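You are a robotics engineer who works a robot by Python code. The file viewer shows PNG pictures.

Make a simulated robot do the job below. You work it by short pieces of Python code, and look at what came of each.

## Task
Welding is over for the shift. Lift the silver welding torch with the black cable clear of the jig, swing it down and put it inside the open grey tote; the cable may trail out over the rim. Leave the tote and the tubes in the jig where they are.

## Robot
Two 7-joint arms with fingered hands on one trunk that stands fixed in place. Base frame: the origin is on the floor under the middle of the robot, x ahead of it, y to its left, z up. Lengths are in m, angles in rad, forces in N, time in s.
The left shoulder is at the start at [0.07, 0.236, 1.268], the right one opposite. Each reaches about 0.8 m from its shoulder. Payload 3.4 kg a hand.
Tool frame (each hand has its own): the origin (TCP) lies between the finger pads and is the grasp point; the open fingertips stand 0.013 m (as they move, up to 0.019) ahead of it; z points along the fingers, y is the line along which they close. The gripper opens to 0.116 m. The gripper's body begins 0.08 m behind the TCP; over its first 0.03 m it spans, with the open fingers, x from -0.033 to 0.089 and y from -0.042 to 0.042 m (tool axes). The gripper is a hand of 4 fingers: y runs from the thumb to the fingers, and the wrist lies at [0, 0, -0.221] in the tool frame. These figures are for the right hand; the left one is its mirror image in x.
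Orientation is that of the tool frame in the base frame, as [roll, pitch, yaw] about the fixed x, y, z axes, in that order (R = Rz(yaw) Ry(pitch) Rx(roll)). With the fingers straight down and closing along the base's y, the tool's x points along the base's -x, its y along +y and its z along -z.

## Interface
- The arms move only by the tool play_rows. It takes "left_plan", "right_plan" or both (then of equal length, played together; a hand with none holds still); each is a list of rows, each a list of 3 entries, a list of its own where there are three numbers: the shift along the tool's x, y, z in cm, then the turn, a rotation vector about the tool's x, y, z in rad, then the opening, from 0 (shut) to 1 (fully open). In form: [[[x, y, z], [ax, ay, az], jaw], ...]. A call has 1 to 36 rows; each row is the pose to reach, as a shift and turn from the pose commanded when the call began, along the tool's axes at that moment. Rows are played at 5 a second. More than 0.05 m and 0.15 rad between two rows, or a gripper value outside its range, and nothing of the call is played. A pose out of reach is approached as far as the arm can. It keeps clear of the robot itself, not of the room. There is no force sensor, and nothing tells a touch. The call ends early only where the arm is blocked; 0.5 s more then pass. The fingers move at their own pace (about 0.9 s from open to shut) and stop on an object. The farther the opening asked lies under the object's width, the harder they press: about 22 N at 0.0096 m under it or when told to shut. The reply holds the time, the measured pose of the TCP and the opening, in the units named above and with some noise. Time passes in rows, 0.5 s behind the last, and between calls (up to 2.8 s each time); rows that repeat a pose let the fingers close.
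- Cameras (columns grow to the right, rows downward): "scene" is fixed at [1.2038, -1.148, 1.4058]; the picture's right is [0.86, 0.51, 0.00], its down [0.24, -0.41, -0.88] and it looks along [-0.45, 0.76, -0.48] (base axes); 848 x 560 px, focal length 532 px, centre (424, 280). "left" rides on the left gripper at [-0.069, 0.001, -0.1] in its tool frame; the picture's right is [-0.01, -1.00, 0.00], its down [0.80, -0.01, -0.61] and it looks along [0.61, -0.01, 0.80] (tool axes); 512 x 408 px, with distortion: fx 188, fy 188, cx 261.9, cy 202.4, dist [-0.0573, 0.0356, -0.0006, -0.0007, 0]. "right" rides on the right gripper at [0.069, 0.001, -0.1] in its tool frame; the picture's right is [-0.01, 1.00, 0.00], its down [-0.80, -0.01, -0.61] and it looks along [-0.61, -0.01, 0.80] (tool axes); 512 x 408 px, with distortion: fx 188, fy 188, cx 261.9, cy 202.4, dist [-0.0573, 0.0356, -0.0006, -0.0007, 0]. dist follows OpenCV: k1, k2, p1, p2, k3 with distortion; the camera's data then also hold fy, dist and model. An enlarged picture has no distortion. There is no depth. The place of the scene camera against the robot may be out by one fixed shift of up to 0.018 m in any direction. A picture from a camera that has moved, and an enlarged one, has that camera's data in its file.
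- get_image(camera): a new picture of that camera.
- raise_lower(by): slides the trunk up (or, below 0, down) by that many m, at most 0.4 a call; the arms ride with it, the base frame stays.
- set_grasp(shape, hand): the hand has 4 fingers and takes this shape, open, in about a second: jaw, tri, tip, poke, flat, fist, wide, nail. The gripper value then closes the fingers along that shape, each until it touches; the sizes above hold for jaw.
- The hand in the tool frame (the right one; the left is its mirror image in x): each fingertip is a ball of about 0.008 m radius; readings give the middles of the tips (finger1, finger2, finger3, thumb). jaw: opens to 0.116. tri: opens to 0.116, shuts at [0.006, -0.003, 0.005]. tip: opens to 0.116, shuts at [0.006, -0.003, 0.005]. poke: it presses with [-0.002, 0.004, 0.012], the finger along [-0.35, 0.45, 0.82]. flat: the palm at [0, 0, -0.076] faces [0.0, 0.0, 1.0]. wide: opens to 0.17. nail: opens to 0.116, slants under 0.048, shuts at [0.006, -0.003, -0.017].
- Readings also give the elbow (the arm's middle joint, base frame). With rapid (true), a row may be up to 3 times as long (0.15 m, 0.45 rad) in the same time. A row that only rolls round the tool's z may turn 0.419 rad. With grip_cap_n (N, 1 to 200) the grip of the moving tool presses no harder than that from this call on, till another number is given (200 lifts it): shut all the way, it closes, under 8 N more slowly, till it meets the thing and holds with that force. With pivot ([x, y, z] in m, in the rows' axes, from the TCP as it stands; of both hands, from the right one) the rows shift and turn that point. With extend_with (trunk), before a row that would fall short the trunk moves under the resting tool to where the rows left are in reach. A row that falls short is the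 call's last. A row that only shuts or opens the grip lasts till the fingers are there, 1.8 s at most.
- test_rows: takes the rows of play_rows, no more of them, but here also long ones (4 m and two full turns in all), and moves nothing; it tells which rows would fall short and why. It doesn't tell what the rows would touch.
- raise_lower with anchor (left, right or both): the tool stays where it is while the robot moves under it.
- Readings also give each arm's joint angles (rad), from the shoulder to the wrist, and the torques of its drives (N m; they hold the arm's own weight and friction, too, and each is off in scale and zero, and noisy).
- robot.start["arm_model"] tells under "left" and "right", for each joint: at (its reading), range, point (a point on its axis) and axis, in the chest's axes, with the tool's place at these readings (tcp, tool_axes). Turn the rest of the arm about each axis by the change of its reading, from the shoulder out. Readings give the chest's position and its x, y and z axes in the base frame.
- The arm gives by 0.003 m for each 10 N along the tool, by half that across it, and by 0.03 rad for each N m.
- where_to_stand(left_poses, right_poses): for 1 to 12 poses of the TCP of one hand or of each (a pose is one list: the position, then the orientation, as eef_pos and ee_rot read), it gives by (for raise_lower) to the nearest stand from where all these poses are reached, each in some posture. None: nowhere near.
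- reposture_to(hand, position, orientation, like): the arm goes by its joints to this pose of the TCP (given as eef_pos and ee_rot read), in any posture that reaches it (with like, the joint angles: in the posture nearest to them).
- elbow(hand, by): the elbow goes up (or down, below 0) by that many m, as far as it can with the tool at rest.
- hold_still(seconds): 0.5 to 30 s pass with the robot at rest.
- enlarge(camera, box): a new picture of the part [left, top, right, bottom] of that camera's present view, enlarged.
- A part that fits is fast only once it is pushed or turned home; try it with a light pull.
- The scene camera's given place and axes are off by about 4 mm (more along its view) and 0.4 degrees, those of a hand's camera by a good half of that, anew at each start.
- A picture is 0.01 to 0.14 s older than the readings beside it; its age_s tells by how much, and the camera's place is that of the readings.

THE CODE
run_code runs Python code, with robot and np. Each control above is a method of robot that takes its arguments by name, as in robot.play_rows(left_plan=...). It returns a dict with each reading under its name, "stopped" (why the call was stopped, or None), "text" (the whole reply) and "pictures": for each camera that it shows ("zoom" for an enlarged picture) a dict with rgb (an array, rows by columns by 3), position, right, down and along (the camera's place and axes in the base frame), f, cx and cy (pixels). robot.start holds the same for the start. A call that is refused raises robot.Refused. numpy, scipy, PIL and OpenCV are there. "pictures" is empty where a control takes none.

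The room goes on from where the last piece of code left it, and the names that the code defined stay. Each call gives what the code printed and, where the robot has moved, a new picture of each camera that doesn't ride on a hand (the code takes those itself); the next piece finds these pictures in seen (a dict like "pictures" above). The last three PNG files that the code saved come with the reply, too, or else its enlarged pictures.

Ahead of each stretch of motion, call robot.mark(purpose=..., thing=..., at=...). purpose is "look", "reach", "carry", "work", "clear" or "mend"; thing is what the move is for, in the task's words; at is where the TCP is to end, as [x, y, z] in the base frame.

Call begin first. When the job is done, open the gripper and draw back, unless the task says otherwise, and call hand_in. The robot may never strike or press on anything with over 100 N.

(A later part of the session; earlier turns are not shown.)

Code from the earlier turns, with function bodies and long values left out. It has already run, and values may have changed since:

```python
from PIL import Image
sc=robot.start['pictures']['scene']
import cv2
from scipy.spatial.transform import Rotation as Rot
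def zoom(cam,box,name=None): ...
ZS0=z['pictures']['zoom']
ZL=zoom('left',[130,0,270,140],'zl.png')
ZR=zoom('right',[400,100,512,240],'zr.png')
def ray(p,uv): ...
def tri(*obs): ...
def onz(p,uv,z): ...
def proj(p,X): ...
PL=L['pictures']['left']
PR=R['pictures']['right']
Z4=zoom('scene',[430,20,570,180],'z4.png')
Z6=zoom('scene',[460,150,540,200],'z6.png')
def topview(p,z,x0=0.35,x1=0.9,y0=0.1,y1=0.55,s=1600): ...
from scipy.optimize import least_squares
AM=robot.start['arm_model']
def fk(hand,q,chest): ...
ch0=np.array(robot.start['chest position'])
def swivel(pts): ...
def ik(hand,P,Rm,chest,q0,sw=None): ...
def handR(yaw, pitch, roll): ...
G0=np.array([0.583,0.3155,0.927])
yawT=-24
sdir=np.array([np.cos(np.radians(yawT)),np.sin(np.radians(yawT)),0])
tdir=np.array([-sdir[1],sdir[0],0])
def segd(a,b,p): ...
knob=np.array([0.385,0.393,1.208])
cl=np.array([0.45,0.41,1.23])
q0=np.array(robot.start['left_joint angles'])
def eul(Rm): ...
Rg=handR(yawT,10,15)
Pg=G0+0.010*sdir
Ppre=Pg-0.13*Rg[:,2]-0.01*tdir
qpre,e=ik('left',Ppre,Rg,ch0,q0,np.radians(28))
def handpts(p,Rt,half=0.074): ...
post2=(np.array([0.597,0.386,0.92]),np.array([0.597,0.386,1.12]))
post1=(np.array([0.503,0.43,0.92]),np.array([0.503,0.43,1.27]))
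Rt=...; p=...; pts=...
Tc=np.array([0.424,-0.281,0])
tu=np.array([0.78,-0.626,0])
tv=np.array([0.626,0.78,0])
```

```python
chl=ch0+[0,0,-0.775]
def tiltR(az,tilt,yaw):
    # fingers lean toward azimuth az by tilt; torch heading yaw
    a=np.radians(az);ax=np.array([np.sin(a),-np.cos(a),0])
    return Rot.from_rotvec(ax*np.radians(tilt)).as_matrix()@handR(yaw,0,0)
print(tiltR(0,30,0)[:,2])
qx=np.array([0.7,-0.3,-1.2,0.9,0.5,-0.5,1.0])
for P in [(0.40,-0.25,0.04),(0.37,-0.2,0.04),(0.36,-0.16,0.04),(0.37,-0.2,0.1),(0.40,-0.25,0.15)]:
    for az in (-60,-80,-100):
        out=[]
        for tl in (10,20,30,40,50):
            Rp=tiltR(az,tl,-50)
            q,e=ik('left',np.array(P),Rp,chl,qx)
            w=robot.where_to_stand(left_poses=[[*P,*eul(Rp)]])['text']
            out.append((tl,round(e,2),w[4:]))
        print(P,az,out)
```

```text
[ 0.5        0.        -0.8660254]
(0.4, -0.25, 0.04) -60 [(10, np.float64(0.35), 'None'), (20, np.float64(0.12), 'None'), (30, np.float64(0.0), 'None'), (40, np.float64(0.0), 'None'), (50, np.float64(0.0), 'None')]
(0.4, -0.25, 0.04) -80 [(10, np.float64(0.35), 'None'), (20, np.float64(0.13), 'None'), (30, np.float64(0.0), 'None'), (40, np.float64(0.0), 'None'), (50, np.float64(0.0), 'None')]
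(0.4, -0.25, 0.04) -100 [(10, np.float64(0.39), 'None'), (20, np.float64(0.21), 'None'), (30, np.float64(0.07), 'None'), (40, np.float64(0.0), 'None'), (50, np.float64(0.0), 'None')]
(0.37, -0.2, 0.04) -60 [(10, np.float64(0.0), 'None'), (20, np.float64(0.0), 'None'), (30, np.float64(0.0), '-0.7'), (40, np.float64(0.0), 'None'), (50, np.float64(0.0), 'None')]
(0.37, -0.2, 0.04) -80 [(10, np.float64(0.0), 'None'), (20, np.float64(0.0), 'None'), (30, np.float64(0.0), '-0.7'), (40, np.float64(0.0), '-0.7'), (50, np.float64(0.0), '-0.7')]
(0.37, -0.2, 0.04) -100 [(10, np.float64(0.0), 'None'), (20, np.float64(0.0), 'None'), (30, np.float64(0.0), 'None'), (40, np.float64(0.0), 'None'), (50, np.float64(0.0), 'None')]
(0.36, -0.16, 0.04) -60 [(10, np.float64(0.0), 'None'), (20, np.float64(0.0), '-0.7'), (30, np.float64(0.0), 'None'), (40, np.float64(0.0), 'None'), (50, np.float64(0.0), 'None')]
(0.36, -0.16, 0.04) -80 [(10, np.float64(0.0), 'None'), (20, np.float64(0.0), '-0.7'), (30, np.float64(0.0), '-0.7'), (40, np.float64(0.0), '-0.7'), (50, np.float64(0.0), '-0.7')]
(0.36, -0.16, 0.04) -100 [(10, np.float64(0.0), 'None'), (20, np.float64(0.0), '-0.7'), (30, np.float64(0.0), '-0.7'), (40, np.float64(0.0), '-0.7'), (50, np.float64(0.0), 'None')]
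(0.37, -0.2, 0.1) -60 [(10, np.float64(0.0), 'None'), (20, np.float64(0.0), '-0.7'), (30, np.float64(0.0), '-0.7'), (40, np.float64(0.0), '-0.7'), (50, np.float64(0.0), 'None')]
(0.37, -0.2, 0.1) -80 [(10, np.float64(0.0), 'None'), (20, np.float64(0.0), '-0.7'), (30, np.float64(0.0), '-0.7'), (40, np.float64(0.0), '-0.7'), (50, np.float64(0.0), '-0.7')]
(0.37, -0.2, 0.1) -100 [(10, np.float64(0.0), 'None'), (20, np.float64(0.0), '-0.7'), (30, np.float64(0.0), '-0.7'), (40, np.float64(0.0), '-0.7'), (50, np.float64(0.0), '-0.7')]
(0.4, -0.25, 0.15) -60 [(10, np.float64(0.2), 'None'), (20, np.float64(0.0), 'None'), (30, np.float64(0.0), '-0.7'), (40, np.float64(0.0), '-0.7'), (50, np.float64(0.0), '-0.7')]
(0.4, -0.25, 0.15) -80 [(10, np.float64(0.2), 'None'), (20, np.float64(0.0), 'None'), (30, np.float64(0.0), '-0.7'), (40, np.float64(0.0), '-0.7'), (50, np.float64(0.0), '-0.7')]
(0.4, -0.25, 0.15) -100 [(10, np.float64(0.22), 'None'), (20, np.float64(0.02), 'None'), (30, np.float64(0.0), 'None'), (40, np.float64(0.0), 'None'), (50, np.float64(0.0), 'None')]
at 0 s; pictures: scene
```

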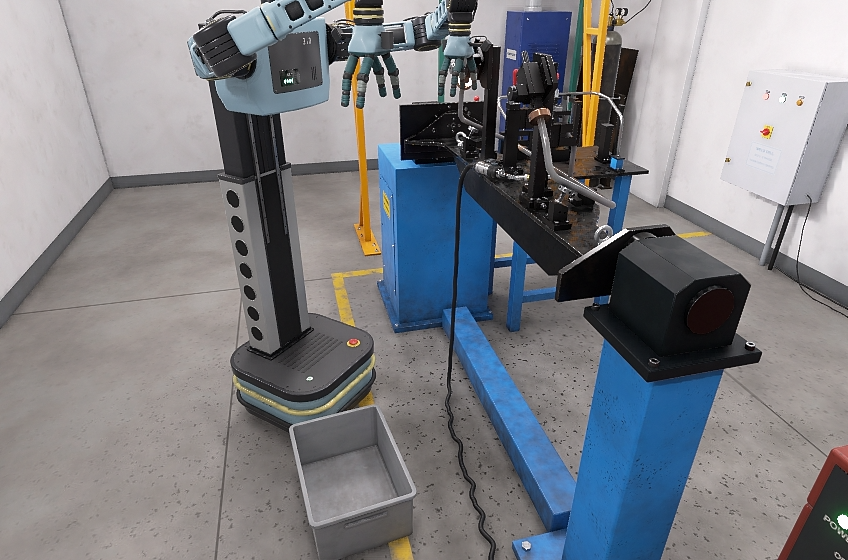

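```python
def placeR(head,pitch,roll,nose,eroll=0):
    Rt_=(Rot.from_euler('z',np.radians(head))*Rot.from_euler('y',-np.radians(nose))*Rot.from_euler('x',np.radians(eroll))).as_matrix()
    return Rt_,Rt_@handR(0,pitch,roll)
def tuv(P): return np.stack([(P-Tc)@tu,(P-Tc)@tv],-1)
for head,uv in [(-79,(-0.055,0.025)),(-70,(-0.05,0.025)),(-60,(-0.045,0.02))]:
  for pitch,roll,nose,er in [(16,12,0,0),(16,12,5,0),(16,12,10,0),(16,12,10,-10),(16,12,15,-10)]:
    Rt_,Rp=placeR(head,pitch,roll,nose,er)
    Gp=Tc+uv[0]*tu+uv[1]*tv+[0,0,0.006+0.021+0.075*np.sin(np.radians(nose))*0.8]
    P=Gp+0.012*Rt_[:,0]
    q,e=ik('left',P,Rp,chl,qx)
    p,Rt,pts=fk('left',q,chl)
    k=(0.185-P[2])/(-Rp[2,2]);hr=tuv(P-k*Rp[:,2])
    w=robot.where_to_stand(left_poses=[[*(P+[0,0,0.775]),*eul(Rp)]])['text']
    print(head,(pitch,roll,nose,er),P.round(3),round(e,3),q.round(2),'hand@rim',hr.round(3),'tip',tuv(Gp+Rt_@[0.162,0.081,0]).round(3),'E',pts[3].round(2),w)
```

```text
-79 (16, 12, 0, 0) [ 0.399 -0.239  0.027] 0.122 [ 0.8  -0.4  -1.57  0.82  0.62 -1.    1.56] hand@rim [-0.103  0.022] tip [ 0.121 -0.018] E [0.24 0.1  0.33] by: -0.2
-79 (16, 12, 5, 0) [ 0.399 -0.239  0.033] 0.0 [ 0.74 -0.4  -1.46  0.82  0.51 -0.99  1.51] hand@rim [-0.113  0.03 ] tip [ 0.121 -0.017] E [0.24 0.1  0.32] by: -0.2
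-79 (16, 12, 10, 0) [ 0.399 -0.239  0.04 ] 0.0 [ 0.58 -0.34 -1.25  0.96  0.31 -0.99  1.42] hand@rim [-0.122  0.039] tip [ 0.119 -0.016] E [0.21 0.12 0.29] by: -0.2
-79 (16, 12, 10, -10) [ 0.399 -0.239  0.04 ] 0.0 [ 0.64 -0.37 -1.19  0.84  0.57 -1.    1.25] hand@rim [-0.104  0.059] tip [ 0.12  -0.019] E [0.23 0.11 0.3 ] by: -0.2
-79 (16, 12, 15, -10) [ 0.399 -0.238  0.046] 0.0 [ 0.6  -0.29 -1.18  0.96  0.58 -0.95  1.25] hand@rim [-0.114  0.067] tip [ 0.119 -0.018] E [0.22 0.13 0.29] by: -0.2
-70 (16, 12, 0, 0) [ 0.405 -0.241  0.027] 0.197 [ 0.8  -0.4  -1.57  0.83  0.56 -1.02  1.74] hand@rim [-0.097  0.014] tip [0.131 0.01 ] E [0.24 0.1  0.33] by: -0.2
-70 (16, 12, 5, 0) [ 0.405 -0.241  0.033] 0.072 [ 0.79 -0.4  -1.57  0.83  0.54 -0.98  1.77] hand@rim [-0.108  0.021] tip [0.13  0.011] E [0.24 0.1  0.33] by: -0.2
-70 (16, 12, 10, 0) [ 0.405 -0.241  0.04 ] 0.0 [ 0.56 -0.4  -1.24  0.89  0.19 -1.    1.6 ] hand@rim [-0.119  0.028] tip [0.128 0.011] E [0.21 0.11 0.29] by: -0.2
-70 (16, 12, 10, -10) [ 0.405 -0.241  0.04 ] 0.0 [ 0.62 -0.39 -1.17  0.84  0.45 -0.99  1.45] hand@rim [-0.103  0.051] tip [0.13  0.009] E [0.22 0.11 0.3 ] by: -0.2
-70 (16, 12, 15, -10) [ 0.405 -0.241  0.046] 0.0 [ 0.56 -0.31 -1.16  0.97  0.43 -0.95  1.45] hand@rim [-0.115  0.058] tip [0.128 0.01 ] E [0.22 0.13 0.29] by: -0.2
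-60 (16, 12, 0, 0) [ 0.407 -0.248  0.027] 0.305 [ 0.79 -0.4  -1.57  0.85  0.5  -1.04  1.93] hand@rim [-0.089  0.001] tip [0.135 0.037] E [0.24 0.1  0.32] by: None
-60 (16, 12, 5, 0) [ 0.407 -0.248  0.033] 0.185 [ 0.78 -0.4  -1.57  0.85  0.45 -1.01  1.97] hand@rim [-0.101  0.006] tip [0.135 0.037] E [0.24 0.1  0.32] by: -0.2
-60 (16, 12, 10, 0) [ 0.407 -0.247  0.04 ] 0.069 [ 0.76 -0.4  -1.57  0.86  0.39 -0.98  2.02] hand@rim [-0.113  0.011] tip [0.133 0.038] E [0.24 0.1  0.32] by: -0.2
-60 (16, 12, 10, -10) [ 0.407 -0.247  0.04 ] 0.0 [ 0.82 -0.4  -1.55  0.79  0.68 -0.9   1.88] hand@rim [-0.102  0.036] tip [0.135 0.036] E [0.25 0.1  0.33] by: -0.2
-60 (16, 12, 15, -10) [ 0.407 -0.247  0.046] 0.0 [ 0.52 -0.37 -1.14  0.93  0.24 -0.95  1.67] hand@rim [-0.114  0.041] tip [0.133 0.036] E [0.2  0.11 0.29] by: -0.2
at 0 s; pictures: scene
```

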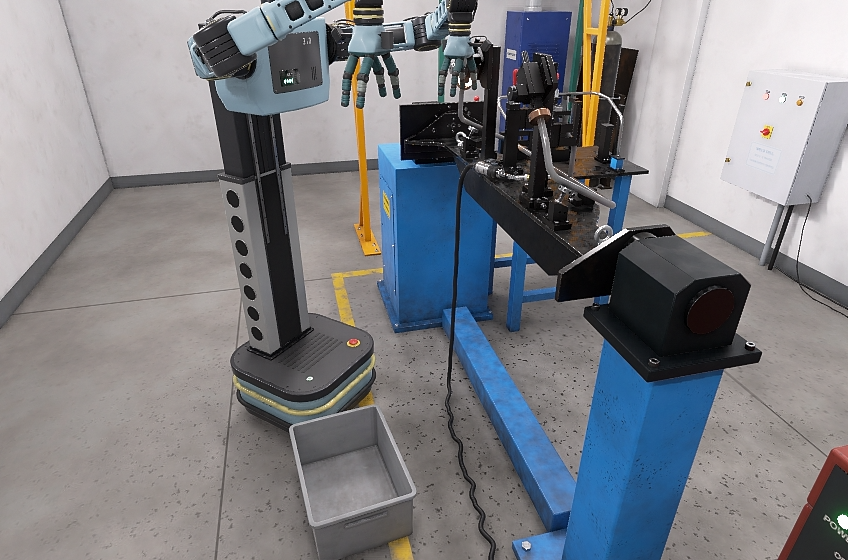

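```python
print('estop',tri((sc,(353.5,342)),(PL,(281.5,153))),'led',tri((sc,(310,378)),(PL,(324,153.5))))
def state():
    r=robot.hold_still if False else None
def rows_from(P0,R0,poses):
    rows=[]
    for P,Rm,j in poses:
        rows.append([[float(x) for x in R0.T@(np.array(P)-P0)*100],[float(x) for x in Rot.from_matrix(R0.T@Rm).as_rotvec()],float(j)])
    return rows
P0=np.array(robot.start['left_eef_pos']);R0=Rot.from_euler('xyz',robot.start['left_ee_rot']).as_matrix()
for head,uv,nose,er in [(-79,(-0.055,0.025),5,0),(-79,(-0.055,0.025),10,0),(-79,(-0.055,0.025),10,-10),(-79,(-0.055,0.025),15,-10),(-79,(-0.065,0.035),10,-5),(-79,(-0.055,0.025),20,-5)]:
    Rt_,Rp=placeR(head,16,12,nose,er)
    Gp=Tc+uv[0]*tu+uv[1]*tv+[0,0,0.006+0.021+0.075*np.sin(np.radians(nose))*0.8]
    P=Gp+0.012*Rt_[:,0]+[0,0,0.775]
    poses=[((0.48,0.15,1.02),handR(-35,16,12),1),((0.42,-0.05,0.9),handR(-65,20,10),1),(P+[0,0,0.05],Rp,1),(P,Rp,1)]
    t=robot.test_rows(left_plan=rows_from(P0,R0,poses));print(head,uv,nose,er,t['text'])
print(t.keys())
```

```text
estop (array([0.1393, 0.1222, 0.2588]), [0.001, 0.001]) led (array([ 0.1399, -0.12  ,  0.257 ]), [0.0012, 0.0012])
-79 (-0.055, 0.025) 5 0 left hand would fall short: row 4 (row 4: the arm would meet the robot's body; short by 0.044 m and 0.0 rad; the last pose is in reach with the trunk moved by -0.05 m; with extend_with the robot looks for a place from which the rows are in reach)
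left fingertips at the last pose, as now bent (base frame): [[0.463, -0.244, 0.825], [0.458, -0.209, 0.812], [0.332, -0.236, 0.784], [0.337, -0.271, 0.798]]
-79 (-0.055, 0.025) 10 0 every row is in reach
left fingertips at the last pose, as now bent (base frame): [[0.463, -0.243, 0.833], [0.458, -0.209, 0.816], [0.333, -0.238, 0.789], [0.337, -0.272, 0.806]]
-79 (-0.055, 0.025) 10 -10 every row is in reach
left fingertips at the last pose, as now bent (base frame): [[0.465, -0.244, 0.822], [0.458, -0.211, 0.805], [0.329, -0.237, 0.8], [0.335, -0.27, 0.817]]
-79 (-0.055, 0.025) 15 -10 every row is in reach
left fingertips at the last pose, as now bent (base frame): [[0.464, -0.244, 0.829], [0.459, -0.212, 0.81], [0.329, -0.238, 0.805], [0.335, -0.27, 0.825]]
-79 (-0.065, 0.035) 10 -5 every row is in reach
left fingertips at the last pose, as now bent (base frame): [[0.462, -0.23, 0.827], [0.457, -0.196, 0.811], [0.329, -0.223, 0.795], [0.334, -0.257, 0.811]]
-79 (-0.055, 0.025) 20 -5 every row is in reach
left fingertips at the last pose, as now bent (base frame): [[0.463, -0.241, 0.842], [0.459, -0.21, 0.82], [0.331, -0.241, 0.805], [0.336, -0.271, 0.827]]
dict_keys(['stopped', 'text', 'every row is in reach', 'left fingertips at the last pose, as now bent (base frame)', 'pictures'])
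at 0 s; pictures: scene
```

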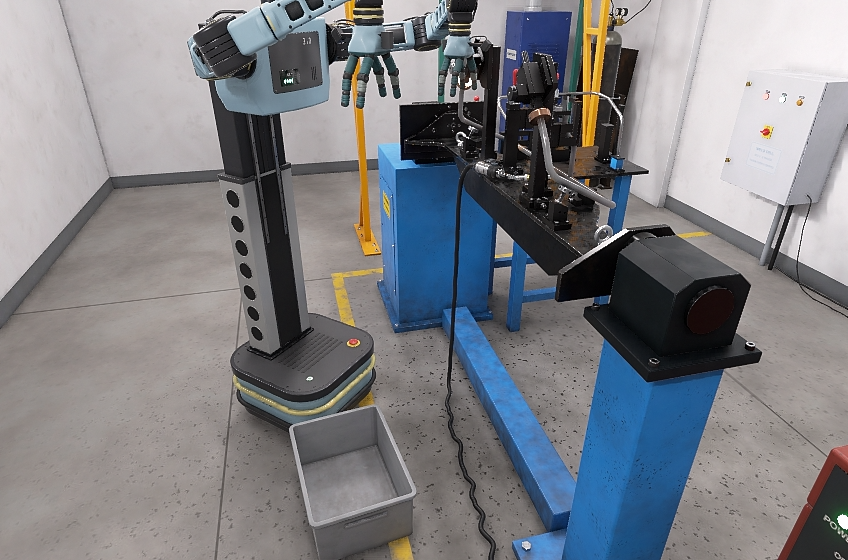

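```python
PIT,ROL=16,12
Rg=handR(yawT,PIT,ROL);Pg=G0+0.012*sdir
for dz in (0,0.08,0.15):
  for back,side in [(0.13,0.01),(0.10,0.02),(0.10,0.05)]:
    for sw in (30,15,0):
        ch=ch0+[0,0,dz]
        Pp=Pg-back*Rg[:,2]-side*tdir
        qp,e=ik('left',Pp,Rg,ch,q0,np.radians(sw))
        mk=[];m2=[]
        for k in np.linspace(0,1,21):
            q=q0+(qp-q0)*k;p,Rt,pts=fk('left',q,ch);hp=handpts(p,Rt)
            mk.append(segd(pts[3],pts[5],knob));m2.append(min(segd(*post2,h) for h in hp))
        print(dz,back,side,sw,'e',round(e,3),qp.round(2),'knob min',round(min(mk),3),'end',round(mk[-1],3),'post2',round(min(m2),3))
Z9=zoom('scene',[320,0,500,110],'z9.png')
print(proj(Z9,fk('left',q0,ch0)[2]).round(),proj(Z9,knob))
```

```text
0 0.13 0.01 30 e 0.0 [ 0.61  0.48 -0.23  1.8   0.49 -1.95  1.42] knob min 0.071 end 0.086 post2 0.043
0 0.13 0.01 15 e 0.01 [ 0.58  0.31 -0.1   1.8   0.28 -2.01  1.25] knob min 0.076 end 0.104 post2 0.043
0 0.13 0.01 0 e 0.044 [ 0.58 -0.05  0.15  1.81 -0.17 -2.01  0.9 ] knob min 0.08 end 0.132 post2 0.038
0 0.1 0.02 30 e 0.0 [ 0.57  0.46 -0.26  1.77  0.45 -1.88  1.42] knob min 0.07 end 0.099 post2 0.043
0 0.1 0.02 15 e 0.0 [ 0.54  0.25 -0.09  1.77  0.21 -1.94  1.22] knob min 0.075 end 0.119 post2 0.043
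0 0.1 0.02 0 e 0.0 [ 0.53  0.04  0.07  1.77 -0.05 -1.96  1.02] knob min 0.078 end 0.134 post2 0.043
0 0.1 0.05 30 e 0.0 [ 0.56  0.43 -0.3   1.83  0.43 -1.91  1.49] knob min 0.073 end 0.119 post2 0.069
0 0.1 0.05 15 e 0.0 [ 0.51  0.22 -0.14  1.83  0.19 -1.97  1.28] knob min 0.077 end 0.139 post2 0.069
0 0.1 0.05 0 e 0.0 [ 0.5   0.01  0.01  1.83 -0.07 -1.98  1.07] knob min 0.079 end 0.155 post2 0.069
0.08 0.13 0.01 30 e 0.0 [ 0.45  0.46 -0.24  1.75  0.41 -1.75  1.39] knob min 0.088 end 0.088 post2 0.043
0.08 0.13 0.01 15 e 0.0 [ 0.41  0.25 -0.07  1.75  0.19 -1.81  1.2 ] knob min 0.1 end 0.107 post2 0.043
0.08 0.13 0.01 0 e 0.0 [ 0.41  0.04  0.09  1.75 -0.04 -1.82  1.01] knob min 0.103 end 0.124 post2 0.04
0.08 0.1 0.02 30 e 0.0 [ 0.43  0.44 -0.27  1.69  0.38 -1.67  1.4 ] knob min 0.089 end 0.096 post2 0.043
0.08 0.1 0.02 15 e 0.0 [ 0.39  0.23 -0.09  1.69  0.17 -1.72  1.22] knob min 0.099 end 0.115 post2 0.043
0.08 0.1 0.02 0 e 0.0 [ 0.39  0.03  0.07  1.69 -0.04 -1.73  1.03] knob min 0.103 end 0.131 post2 0.043
0.08 0.1 0.05 30 e 0.0 [ 0.41  0.42 -0.32  1.76  0.35 -1.7   1.47] knob min 0.094 end 0.116 post2 0.069
0.08 0.1 0.05 15 e 0.0 [ 0.36  0.21 -0.15  1.76  0.15 -1.75  1.28] knob min 0.1 end 0.136 post2 0.069
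0.08 0.1 0.05 0 e 0.0 [ 0.34  0.    0.01  1.76 -0.07 -1.76  1.09] knob min 0.103 end 0.152 post2 0.069
0.15 0.13 0.01 30 e 0.0 [ 0.35  0.43 -0.26  1.65  0.35 -1.56  1.37] knob min 0.096 end 0.096 post2 0.043
0.15 0.13 0.01 15 e 0.0 [ 0.31  0.23 -0.08  1.65  0.16 -1.61  1.2 ] knob min 0.112 end 0.112 post2 0.042
0.15 0.13 0.01 0 e 0.0 [ 0.32  0.03  0.09  1.65 -0.04 -1.62  1.02] knob min 0.127 end 0.127 post2 0.039
0.15 0.1 0.02 30 e 0.0 [ 0.35  0.41 -0.29  1.56  0.32 -1.48  1.38] knob min 0.099 end 0.099 post2 0.043
0.15 0.1 0.02 15 e 0.0 [ 0.31  0.22 -0.1   1.56  0.14 -1.52  1.21] knob min 0.116 end 0.116 post2 0.043
0.15 0.1 0.02 0 e 0.0 [ 0.31  0.02  0.08  1.56 -0.04 -1.53  1.04] knob min 0.13 end 0.13 post2 0.041
0.15 0.1 0.05 30 e 0.0 [ 0.33  0.39 -0.35  1.63  0.3  -1.5   1.46] knob min 0.117 end 0.119 post2 0.069
0.15 0.1 0.05 15 e 0.0 [ 0.28  0.2  -0.16  1.63  0.12 -1.54  1.28] knob min 0.129 end 0.137 post2 0.069
0.15 0.1 0.05 0 e 0.0 [ 0.26  0.    0.01  1.63 -0.07 -1.55  1.1 ] knob min 0.135 end 0.152 post2 0.069
[[ 15. 214.]
 [ 82. 206.]
 [206. 197.]
 [495. 164.]
 [570. 114.]
 [657.  -2.]
 [654. 109.]] [[621.53399809 311.63217042]]
at 0 s; pictures: z9.png
```

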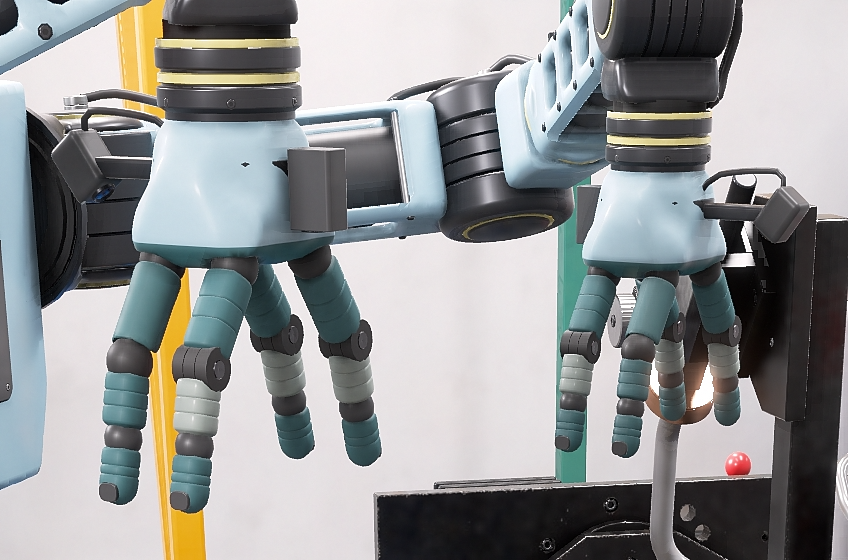

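```python
def show(r,hand='left'):
    q=np.array(r[hand+'_joint angles']);ch=np.array(r['chest position'])
    p,Rt,pts=fk(hand,q,ch)
    print('stopped',r['stopped'],'t',r['time_s'],'pos',r[hand+'_eef_pos'],'rot',r[hand+'_ee_rot'],'w',r[hand+'_grip_width'])
    print(' q',q,'elbow',r[hand+'_elbow'],'chest',ch,'swivel',round(np.degrees(swivel(pts))),'knob',round(segd(pts[3],pts[5],knob),3))
    print(' tips',r[hand+'_fingertips'],'tq',r[hand+'_joint torques'])
Ppre=Pg-0.10*Rg[:,2]-0.045*tdir
qp,e=ik('left',Ppre,Rg,ch0+[0,0,0.1],q0,np.radians(12));print(qp,e)
robot.mark(purpose='reach',thing='silver welding torch',at=[float(x) for x in Ppre])
r=robot.raise_lower(by=0.10);show(r)
r=robot.reposture_to(hand='left',position=[float(x) for x in Ppre],orientation=[float(x) for x in eul(Rg)],like=[float(x) for x in qp]);show(r)
print(Ppre,eul(Rg))
PL1=robot.get_image(camera='left')['pictures']['left']
Image.fromarray(PL1['rgb']).resize((1024,816),Image.LANCZOS).save('l1.png')
```

```text
[ 0.3289572   0.17287621 -0.10654724  1.71477713  0.10145983 -1.69181477
  1.23111182] 5.036289611387837e-06
stopped None t 1.9 pos [0.4887, 0.2365, 1.2652] rot [-3.141, -0.001, -3.138] w 0.1159
 q [ 1.637  0.862 -1.29   1.663  1.648 -1.895  2.393] elbow [0.269, 0.4274, 1.3904] chest [4.2000e-03 5.0000e-04 1.3683e+00] swivel 80 knob 0.214
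 tips [[-0.0188, 0.0661, 0.0054], [0.0194, 0.0658, 0.0045], [0.019, -0.0653, 0.0049], [-0.0194, -0.0661, 0.0056]] tq [11.49, -0.08, 6.11, -0.33, 0.05, -0.06, 0.04]
stopped None t 5.2 pos [0.5427, 0.2628, 1.0204] rot [2.92, 0.275, 2.667] w 0.1159
 q [ 0.319  0.169 -0.098  1.731  0.094 -1.695  1.229] elbow [0.1823, 0.2783, 1.123] chest [0.0038 0.     1.3687] swivel 12 knob 0.137
 tips [[-0.0188, 0.0661, 0.0054], [0.0194, 0.0658, 0.0045], [0.019, -0.0653, 0.0049], [-0.0194, -0.0661, 0.0056]] tq [9.77, 1.62, 1.13, 4.97, -0.12, 0.24, 0.03]
[0.54234973 0.2624629  1.02102558] [2.92397195 0.27299218 2.6631664 ]
at 5 s; pictures: scene, l1.png
```

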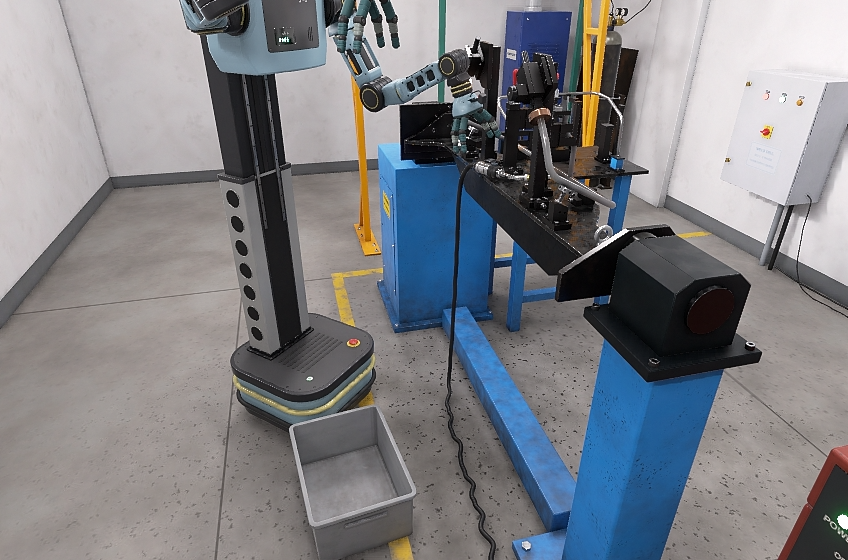

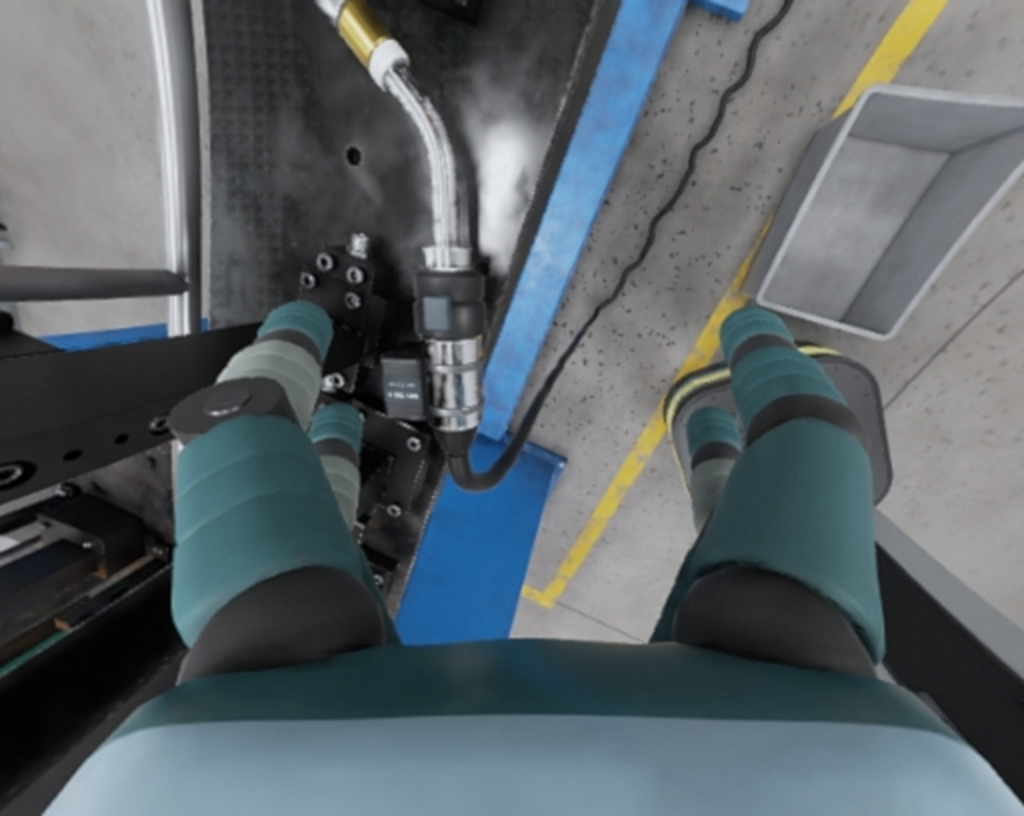

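```python
ZA=zoom('left',[170,110,280,230],None)
Image.fromarray(ZA['rgb']).resize((1024,820),Image.LANCZOS).save('za.png')
ZB=zoom('scene',[440,90,540,190],'zb.png')
def draw(p,pts,name,s=2):
    im=np.array(Image.fromarray(p['rgb']).resize((p['rgb'].shape[1]*s,p['rgb'].shape[0]*s),Image.LANCZOS))
    for uv in proj(p,pts):
        cv2.circle(im,(int(round((uv[0]+.5)*s-.5)),int(round((uv[1]+.5)*s-.5))),3,(255,0,0),-1)
    Image.fromarray(im).save(name)
draw(ZA,np.array([G0+s*sdir for s in (-0.098,-0.019,0,0.019,0.033)]+[G0+0.021*tdir,G0-0.021*tdir,[0.5801,0.3122,0.9529]]),'za2.png')
print({k:v for k,v in ZA.items() if k!='rgb'})
```

```text
{'position': array([0.5675, 0.2246, 1.1341]), 'right': array([-0.386, -0.899, -0.207]), 'down': array([-0.8864,  0.2994,  0.3531]), 'along': array([-0.2555,  0.3198, -0.9124]), 'f': 630.9, 'cx': 382.1, 'cy': 315.7, 'age_s': 0.033}
at 5 s; pictures: za.png, zb.png, za2.png
```

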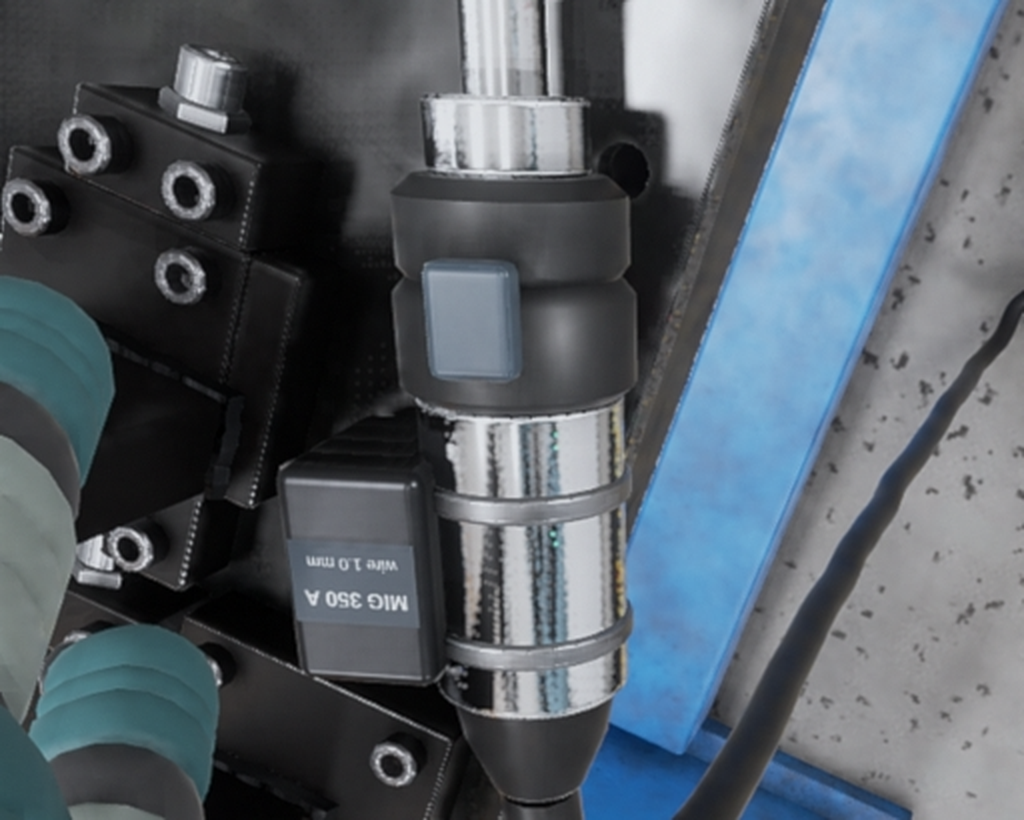

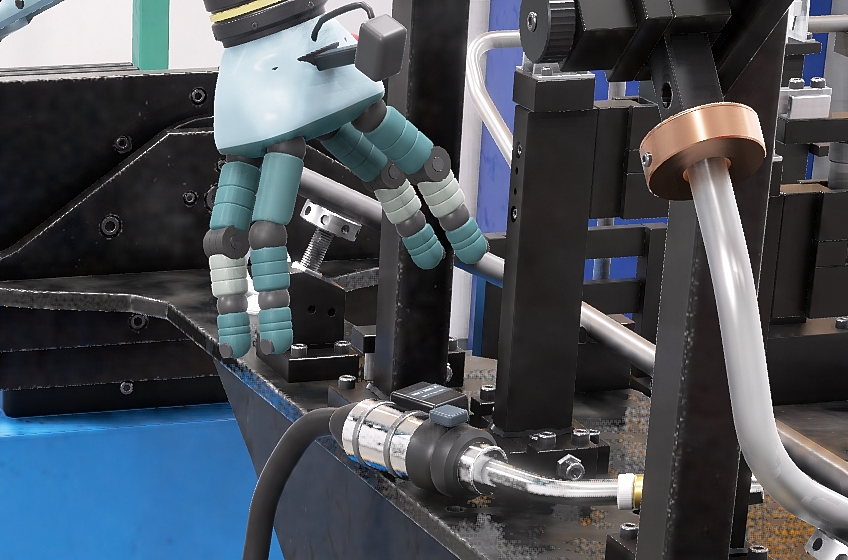

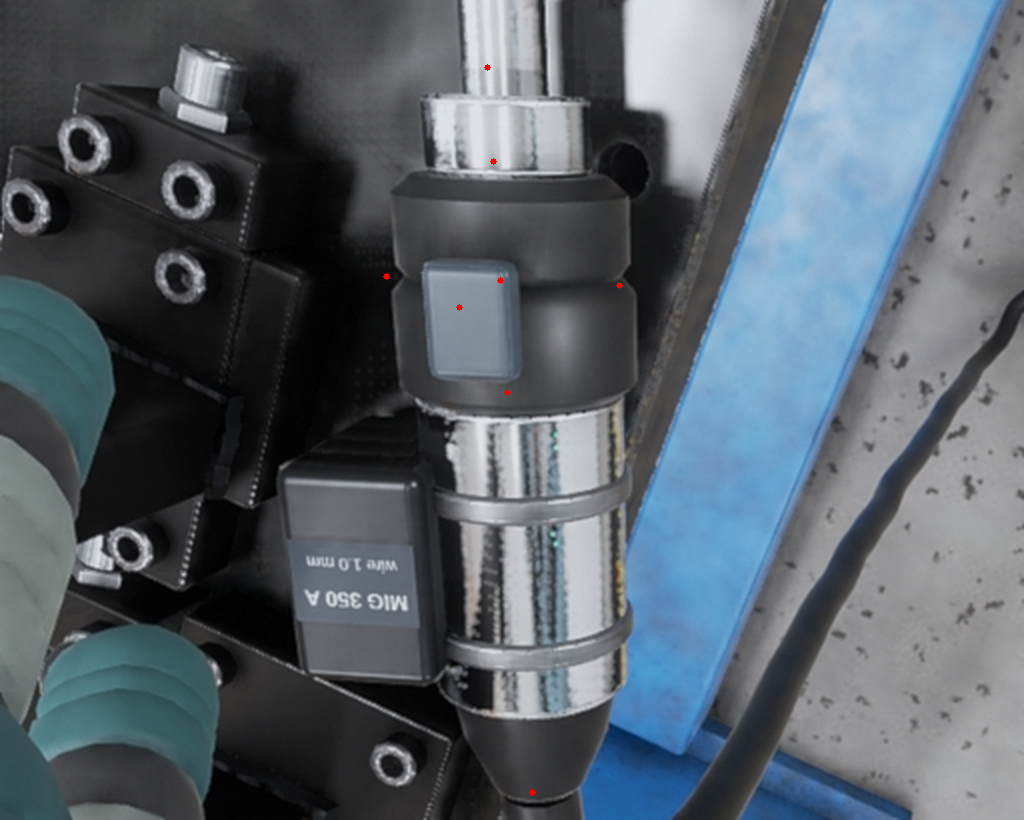

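```python
h=lambda u,v:((u+.5)/2-.5,(v+.5)/2-.5)
def st(X):
    d=np.array(X)-G0;return np.array([d@sdir,d@tdir,X[2]]).round(4)
for nm,obs in dict(
 button=[(ZA,h(470,320)),(ZL,(263,111)),(Z6,(366,157))],
 button2=[(ZA,h(470,320)),(ZL,(263,111))],
 cone=[(ZA,h(540,798)),(ZL,(226,313)),(ZS0,(221,253))],
 collar=[(ZA,h(505,97)),(Z6,(445,270)),(ZL,(288,28))],
 hole=[(ZA,h(624,170)),(Z6,(378,342))],
 bolt=[(ZA,h(180,277)),(ZL,(130,28))],
 basecorner=[(ZA,h(305,272)),(ZL,(182,57))],
 basecorner2=[(ZA,h(252,505)),(ZL,(124,143))],
 postcorner=[(ZA,h(238,400)),(ZL,(138,97))],
 modcorner=[(ZA,h(283,470)),(ZL,(166,140))],
 modcorner2=[(ZA,h(415,480)),(ZL,(222,165))],
 ).items():
    X,res=tri(*obs);print(nm,X,st(X),res)
print('groove',st(onz(ZA,h(514,280),0.927)),'sides',st(onz(ZA,h(392,230),0.927)),st(onz(ZA,h(631,230),0.927)))
print('front',st(onz(ZA,h(510,178),0.927)),'rear',st(onz(ZA,h(520,395),0.927)),'collar',st(onz(ZA,h(505,97),0.928)),'cone',st(onz(ZA,h(540,798),0.924)))
print('plate edge',[st(onz(ZA,h(*a),0.904)) for a in [(770,5),(700,230),(640,420)]])
Pn=np.array(r['left_eef_pos']);Rn=Rot.from_euler('xyz',r['left_ee_rot']).as_matrix()
print(proj(ZB,Pn+np.array(r['left_fingertips'])@Rn.T).round())
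```

```text
button [0.5793 0.3119 0.9537] [-0.0019 -0.0048  0.9537] [0.0018, 0.0005, 0.0013]
button2 [0.5789 0.3126 0.9507] [-0.0026 -0.0043  0.9507] [0.0011, 0.0011]
cone [0.4924 0.3557 0.9249] [-9.910e-02 -1.000e-04  9.249e-01] [0.0014, 0.0023, 0.0009]
collar [0.6093 0.3021 0.9279] [ 0.0295 -0.0015  0.9279] [0.0016, 0.0017, 0.0002]
hole [0.5938 0.2947 0.9066] [ 0.0183 -0.0146  0.9066] [0.0014, 0.0014]
bolt [0.6076 0.3722 0.9267] [-6.000e-04  6.180e-02  9.267e-01] [0.001, 0.001]
basecorner [0.6003 0.3556 0.9154] [-5.000e-04  4.370e-02  9.154e-01] [0.0007, 0.0007]
basecorner2 [0.5674 0.3956 0.9093] [-0.0468  0.0668  0.9093] [0.0024, 0.0024]
postcorner [0.5853 0.3789 0.9194] [-0.0237  0.0589  0.9194] [0.0013, 0.0013]
modcorner [0.5694 0.3617 0.9414] [-0.0312  0.0367  0.9414] [0.0007, 0.0007]
modcorner2 [0.56   0.3358 0.9473] [-0.0293  0.0092  0.9473] [0.0012, 0.0012]
groove [ 1.00e-04 -2.50e-03  9.27e-01] sides [0.0077 0.0192 0.927 ] [ 0.0088 -0.0234  0.927 ]
front [ 0.0163 -0.0028  0.927 ] rear [-0.0193 -0.0024  0.927 ] collar [ 0.0286 -0.0031  0.928 ] cone [-1.01e-01 -4.00e-04  9.24e-01]
plate edge [array([ 0.0438, -0.0413,  0.904 ]), array([ 0.0075, -0.0289,  0.904 ]), array([-0.0276, -0.0169,  0.904 ])]
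[[471. 261.]
 [425. 265.]
 [237. 354.]
 [279. 352.]]
at 5 s; pictures: none, as the robot has not moved
```

```python
Rg=handR(-24.8,PIT,ROL)
Pg=G0+0.006*sdir-0.002*tdir+[0,0,0.002]
cmdP=Ppre.copy();cmdR=handR(yawT,PIT,ROL)
def play(poses,**kw):
    global cmdP,cmdR,r
    r=robot.play_rows(left_plan=rows_from(cmdP,cmdR,poses),**kw)
    cmdP=np.array(poses[-1][0],float);cmdR=poses[-1][1]
    show(r);print(' cmd',cmdP.round(4),eul(cmdR).round(3))
    return r
def slerp(Ra,Rb,k): return Ra@Rot.from_rotvec(Rot.from_matrix(Ra.T@Rb).as_rotvec()*k).as_matrix()
P1=Pg-0.045*Rg[:,2]
ctrl=Pg-0.085*Rg[:,2]-0.005*tdir
poses=[]
for k in (0.12,0.32,0.56,0.78,0.93,1.0):
    P=(1-k)**2*cmdP+2*k*(1-k)*ctrl+k*k*P1
    poses.append((P,slerp(cmdR,Rg,k),0.52))
robot.mark(purpose='reach',thing='silver welding torch',at=[float(x) for x in Pg])
play(poses)
PL2=robot.get_image(camera='left')['pictures']['left']
ZC=zoom('left',[170,90,350,270],None)
tips=np.array(r['left_fingertips'])
draw(ZC,np.vstack([Pg+tips@Rg.T,[G0-0.002*tdir+s*sdir for s in (-0.019,0,0.016,0.029)]]),'zc.png')
ZD=zoom('scene',[440,100,540,200],'zd.png')
```

```text
stopped None t 7.1 pos [0.5728, 0.3093, 0.9715] rot [2.928, 0.269, 2.65] w 0.0603
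 q [ 0.379  0.215 -0.042  1.459  0.152 -1.492  1.119] elbow [0.1937, 0.2916, 1.1327] chest [3.9000e-03 1.0000e-04 1.3687e+00] swivel 13 knob 0.108
 tips [[-0.0187, 0.0384, 0.0048], [0.0189, 0.0379, 0.0055], [0.0192, -0.0378, 0.0051], [-0.0184, -0.0372, 0.0052]] tq [9.67, 2.6, 1.47, 4.79, -0.01, 0.43, 0.01]
 cmd [0.5726 0.3083 0.9713] [2.924 0.273 2.649]
at 7 s; pictures: scene, zc.png, zd.png
```

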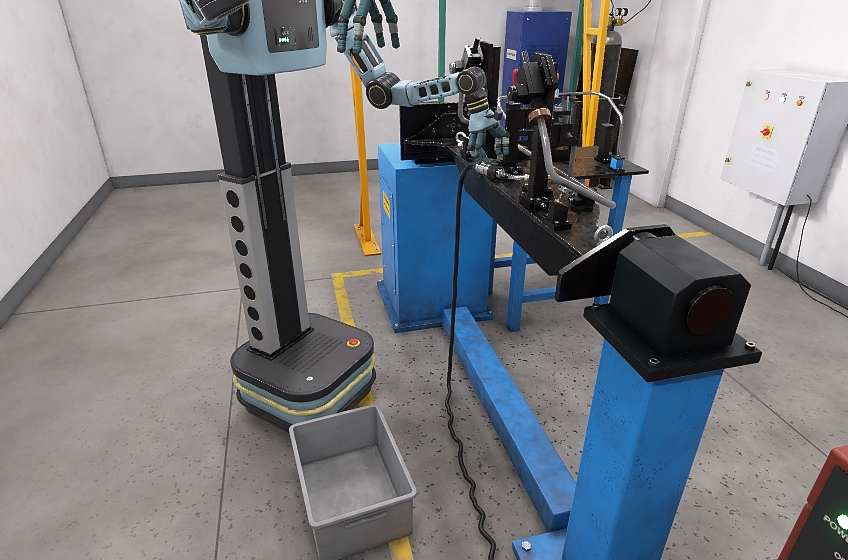

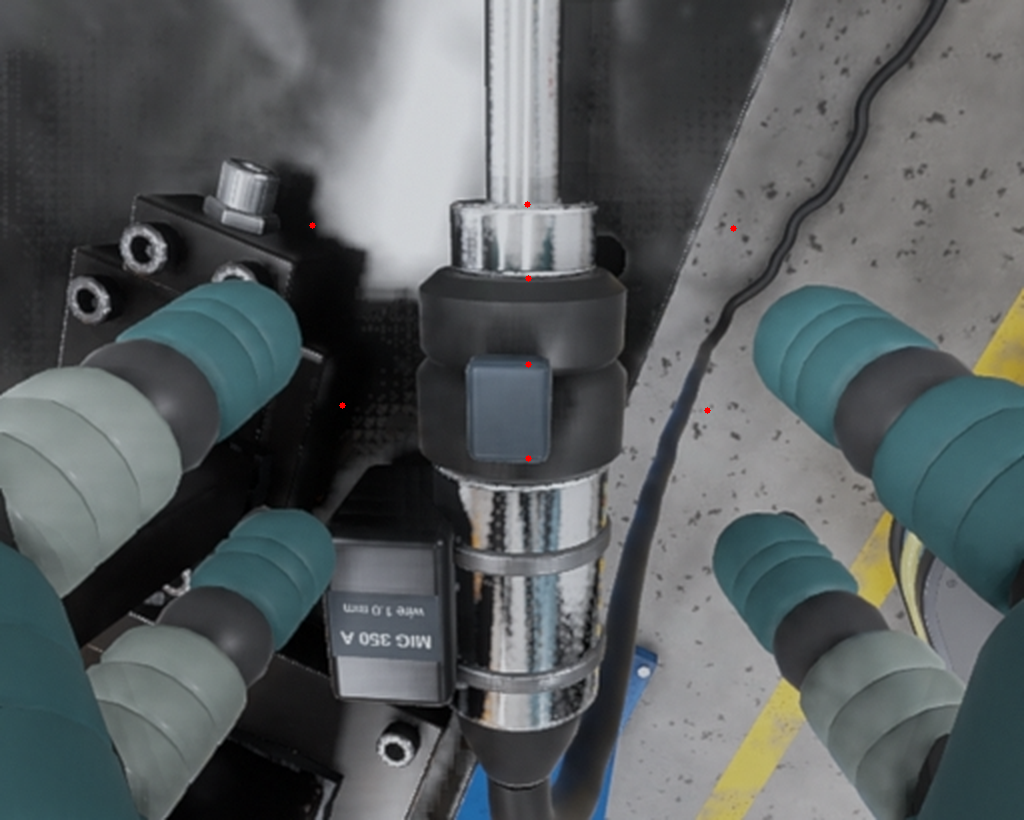

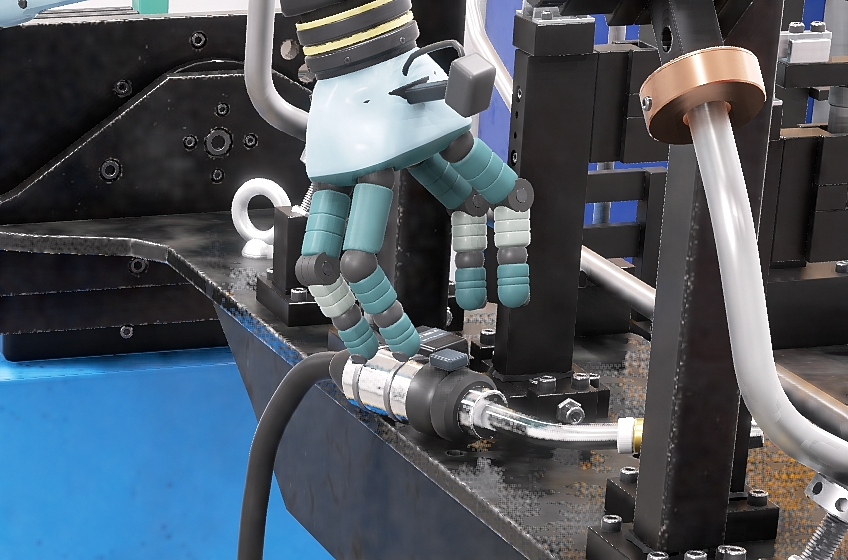

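```python
Pn=np.array(r['left_eef_pos']);Rn=Rot.from_euler('xyz',r['left_ee_rot']).as_matrix()
print(proj(ZD,Pn+tips@Rn.T).round())
def onplane(p,uv,P,n):
    o,d=ray(p,uv);return o+d*((P-o)@n)/(d@n)
for nm,uv,x in [('farfront',(521,194),-0.030),('farrear',(477,206),0.008),('nearrear',(325,270),0.008),('nearfront',(358,267),-0.019),('tipff',(513,292),-0.019),('tipnf',(404,345),-0.019)]:
    X=onplane(ZD,uv,Pn+x*Rn[:,0],Rn[:,0]);l=Rn.T@(X-Pn);print(nm,l.round(4),'at grasp',st(Pg+Rg@l))
Image.fromarray(PL2['rgb']).resize((1024,816),Image.LANCZOS).save('l2.png')
for nm,obs in dict(
 button=[(ZC,h(508,410)),(ZA,h(470,320))],
 collar=[(ZC,h(523,203)),(ZA,h(505,97))],
 groove=[(ZC,h(522,365)),(ZA,h(514,280))],
 modc=[(ZC,h(445,543)),(ZA,h(415,480))],
 ).items():
    X,res=tri(*obs);print(nm,X,st(X),res)
```

```text
[[514. 304.]
 [470. 309.]
 [363. 358.]
 [406. 355.]]
farfront [-0.03    0.0529 -0.0497] at grasp [0.0217 0.0379 0.9948]
farrear [ 0.008   0.0521 -0.0462] at grasp [-0.0138  0.0405  0.9812]
nearrear [ 0.008  -0.0531 -0.0482] at grasp [-0.0158 -0.0628  0.9612]
nearfront [-0.019  -0.0513 -0.0477] at grasp [ 0.0103 -0.0628  0.9683]
tipff [-0.019   0.0397 -0.0015] at grasp [0.0244 0.0352 0.9438]
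tipnf [-0.019  -0.0371 -0.0005] at grasp [ 0.0236 -0.0397  0.9268]
button [0.5781 0.3154 0.9449] [-0.0044 -0.0021  0.9449] [0.0002, 0.0002]
collar [0.6095 0.304  0.9197] [2.890e-02 3.000e-04 9.197e-01] [0.0001, 0.0001]
groove [0.5822 0.316  0.9216] [-9.000e-04  1.000e-04  9.216e-01] [0.0005, 0.0005]
modc [0.5584 0.3386 0.9427] [-0.0319  0.0111  0.9427] [0.0003, 0.0003]
at 7 s; pictures: l2.png
```

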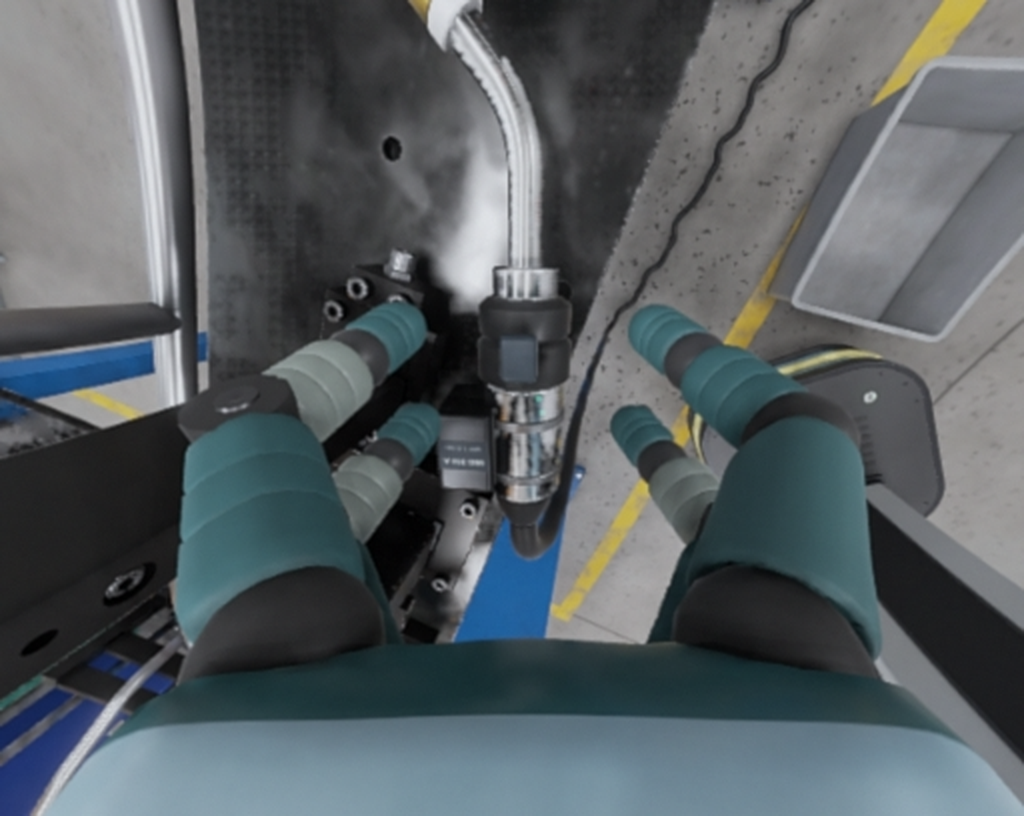

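```python
G1=G0-0.001*sdir+[0,0,-0.0055]
Pg=G1+0.0065*sdir-0.0005*tdir+[0,0,0.002]
Pa=cmdP.copy()
poses=[(Pa+(Pg-Pa)*k,Rg,0.52) for k in (0.25,0.55,0.8,0.95,1.0)]+[(Pg,Rg,0.0)]
robot.mark(purpose='reach',thing='silver welding torch',at=[float(x) for x in Pg])
play(poses)
PL3=robot.get_image(camera='left')['pictures']['left']
ZE=zoom('left',[150,70,370,290],None);Image.fromarray(ZE['rgb']).resize((1024,820),Image.LANCZOS).save('ze.png')
ZF=zoom('scene',[450,130,530,200],'zf.png')
```

```text
stopped None t 10.6 pos [0.5883, 0.313, 0.9226] rot [2.928, 0.271, 2.65] w 0.0257
 q [ 0.424  0.197 -0.052  1.234  0.141 -1.312  1.098] elbow [0.2076, 0.2889, 1.1363] chest [4.3000e-03 2.0000e-04 1.3687e+00] swivel 13 knob 0.123
 tips [[-0.019, 0.0191, 0.0044], [0.0198, 0.0246, 0.0037], [0.0193, -0.0242, 0.0042], [-0.0186, -0.0168, 0.0036]] tq [11.36, 2.9, 1.51, 5.98, -0.25, 0.48, 0.02]
 cmd [0.5878 0.3128 0.9235] [2.924 0.273 2.649]
at 11 s; pictures: scene, ze.png, zf.png
```

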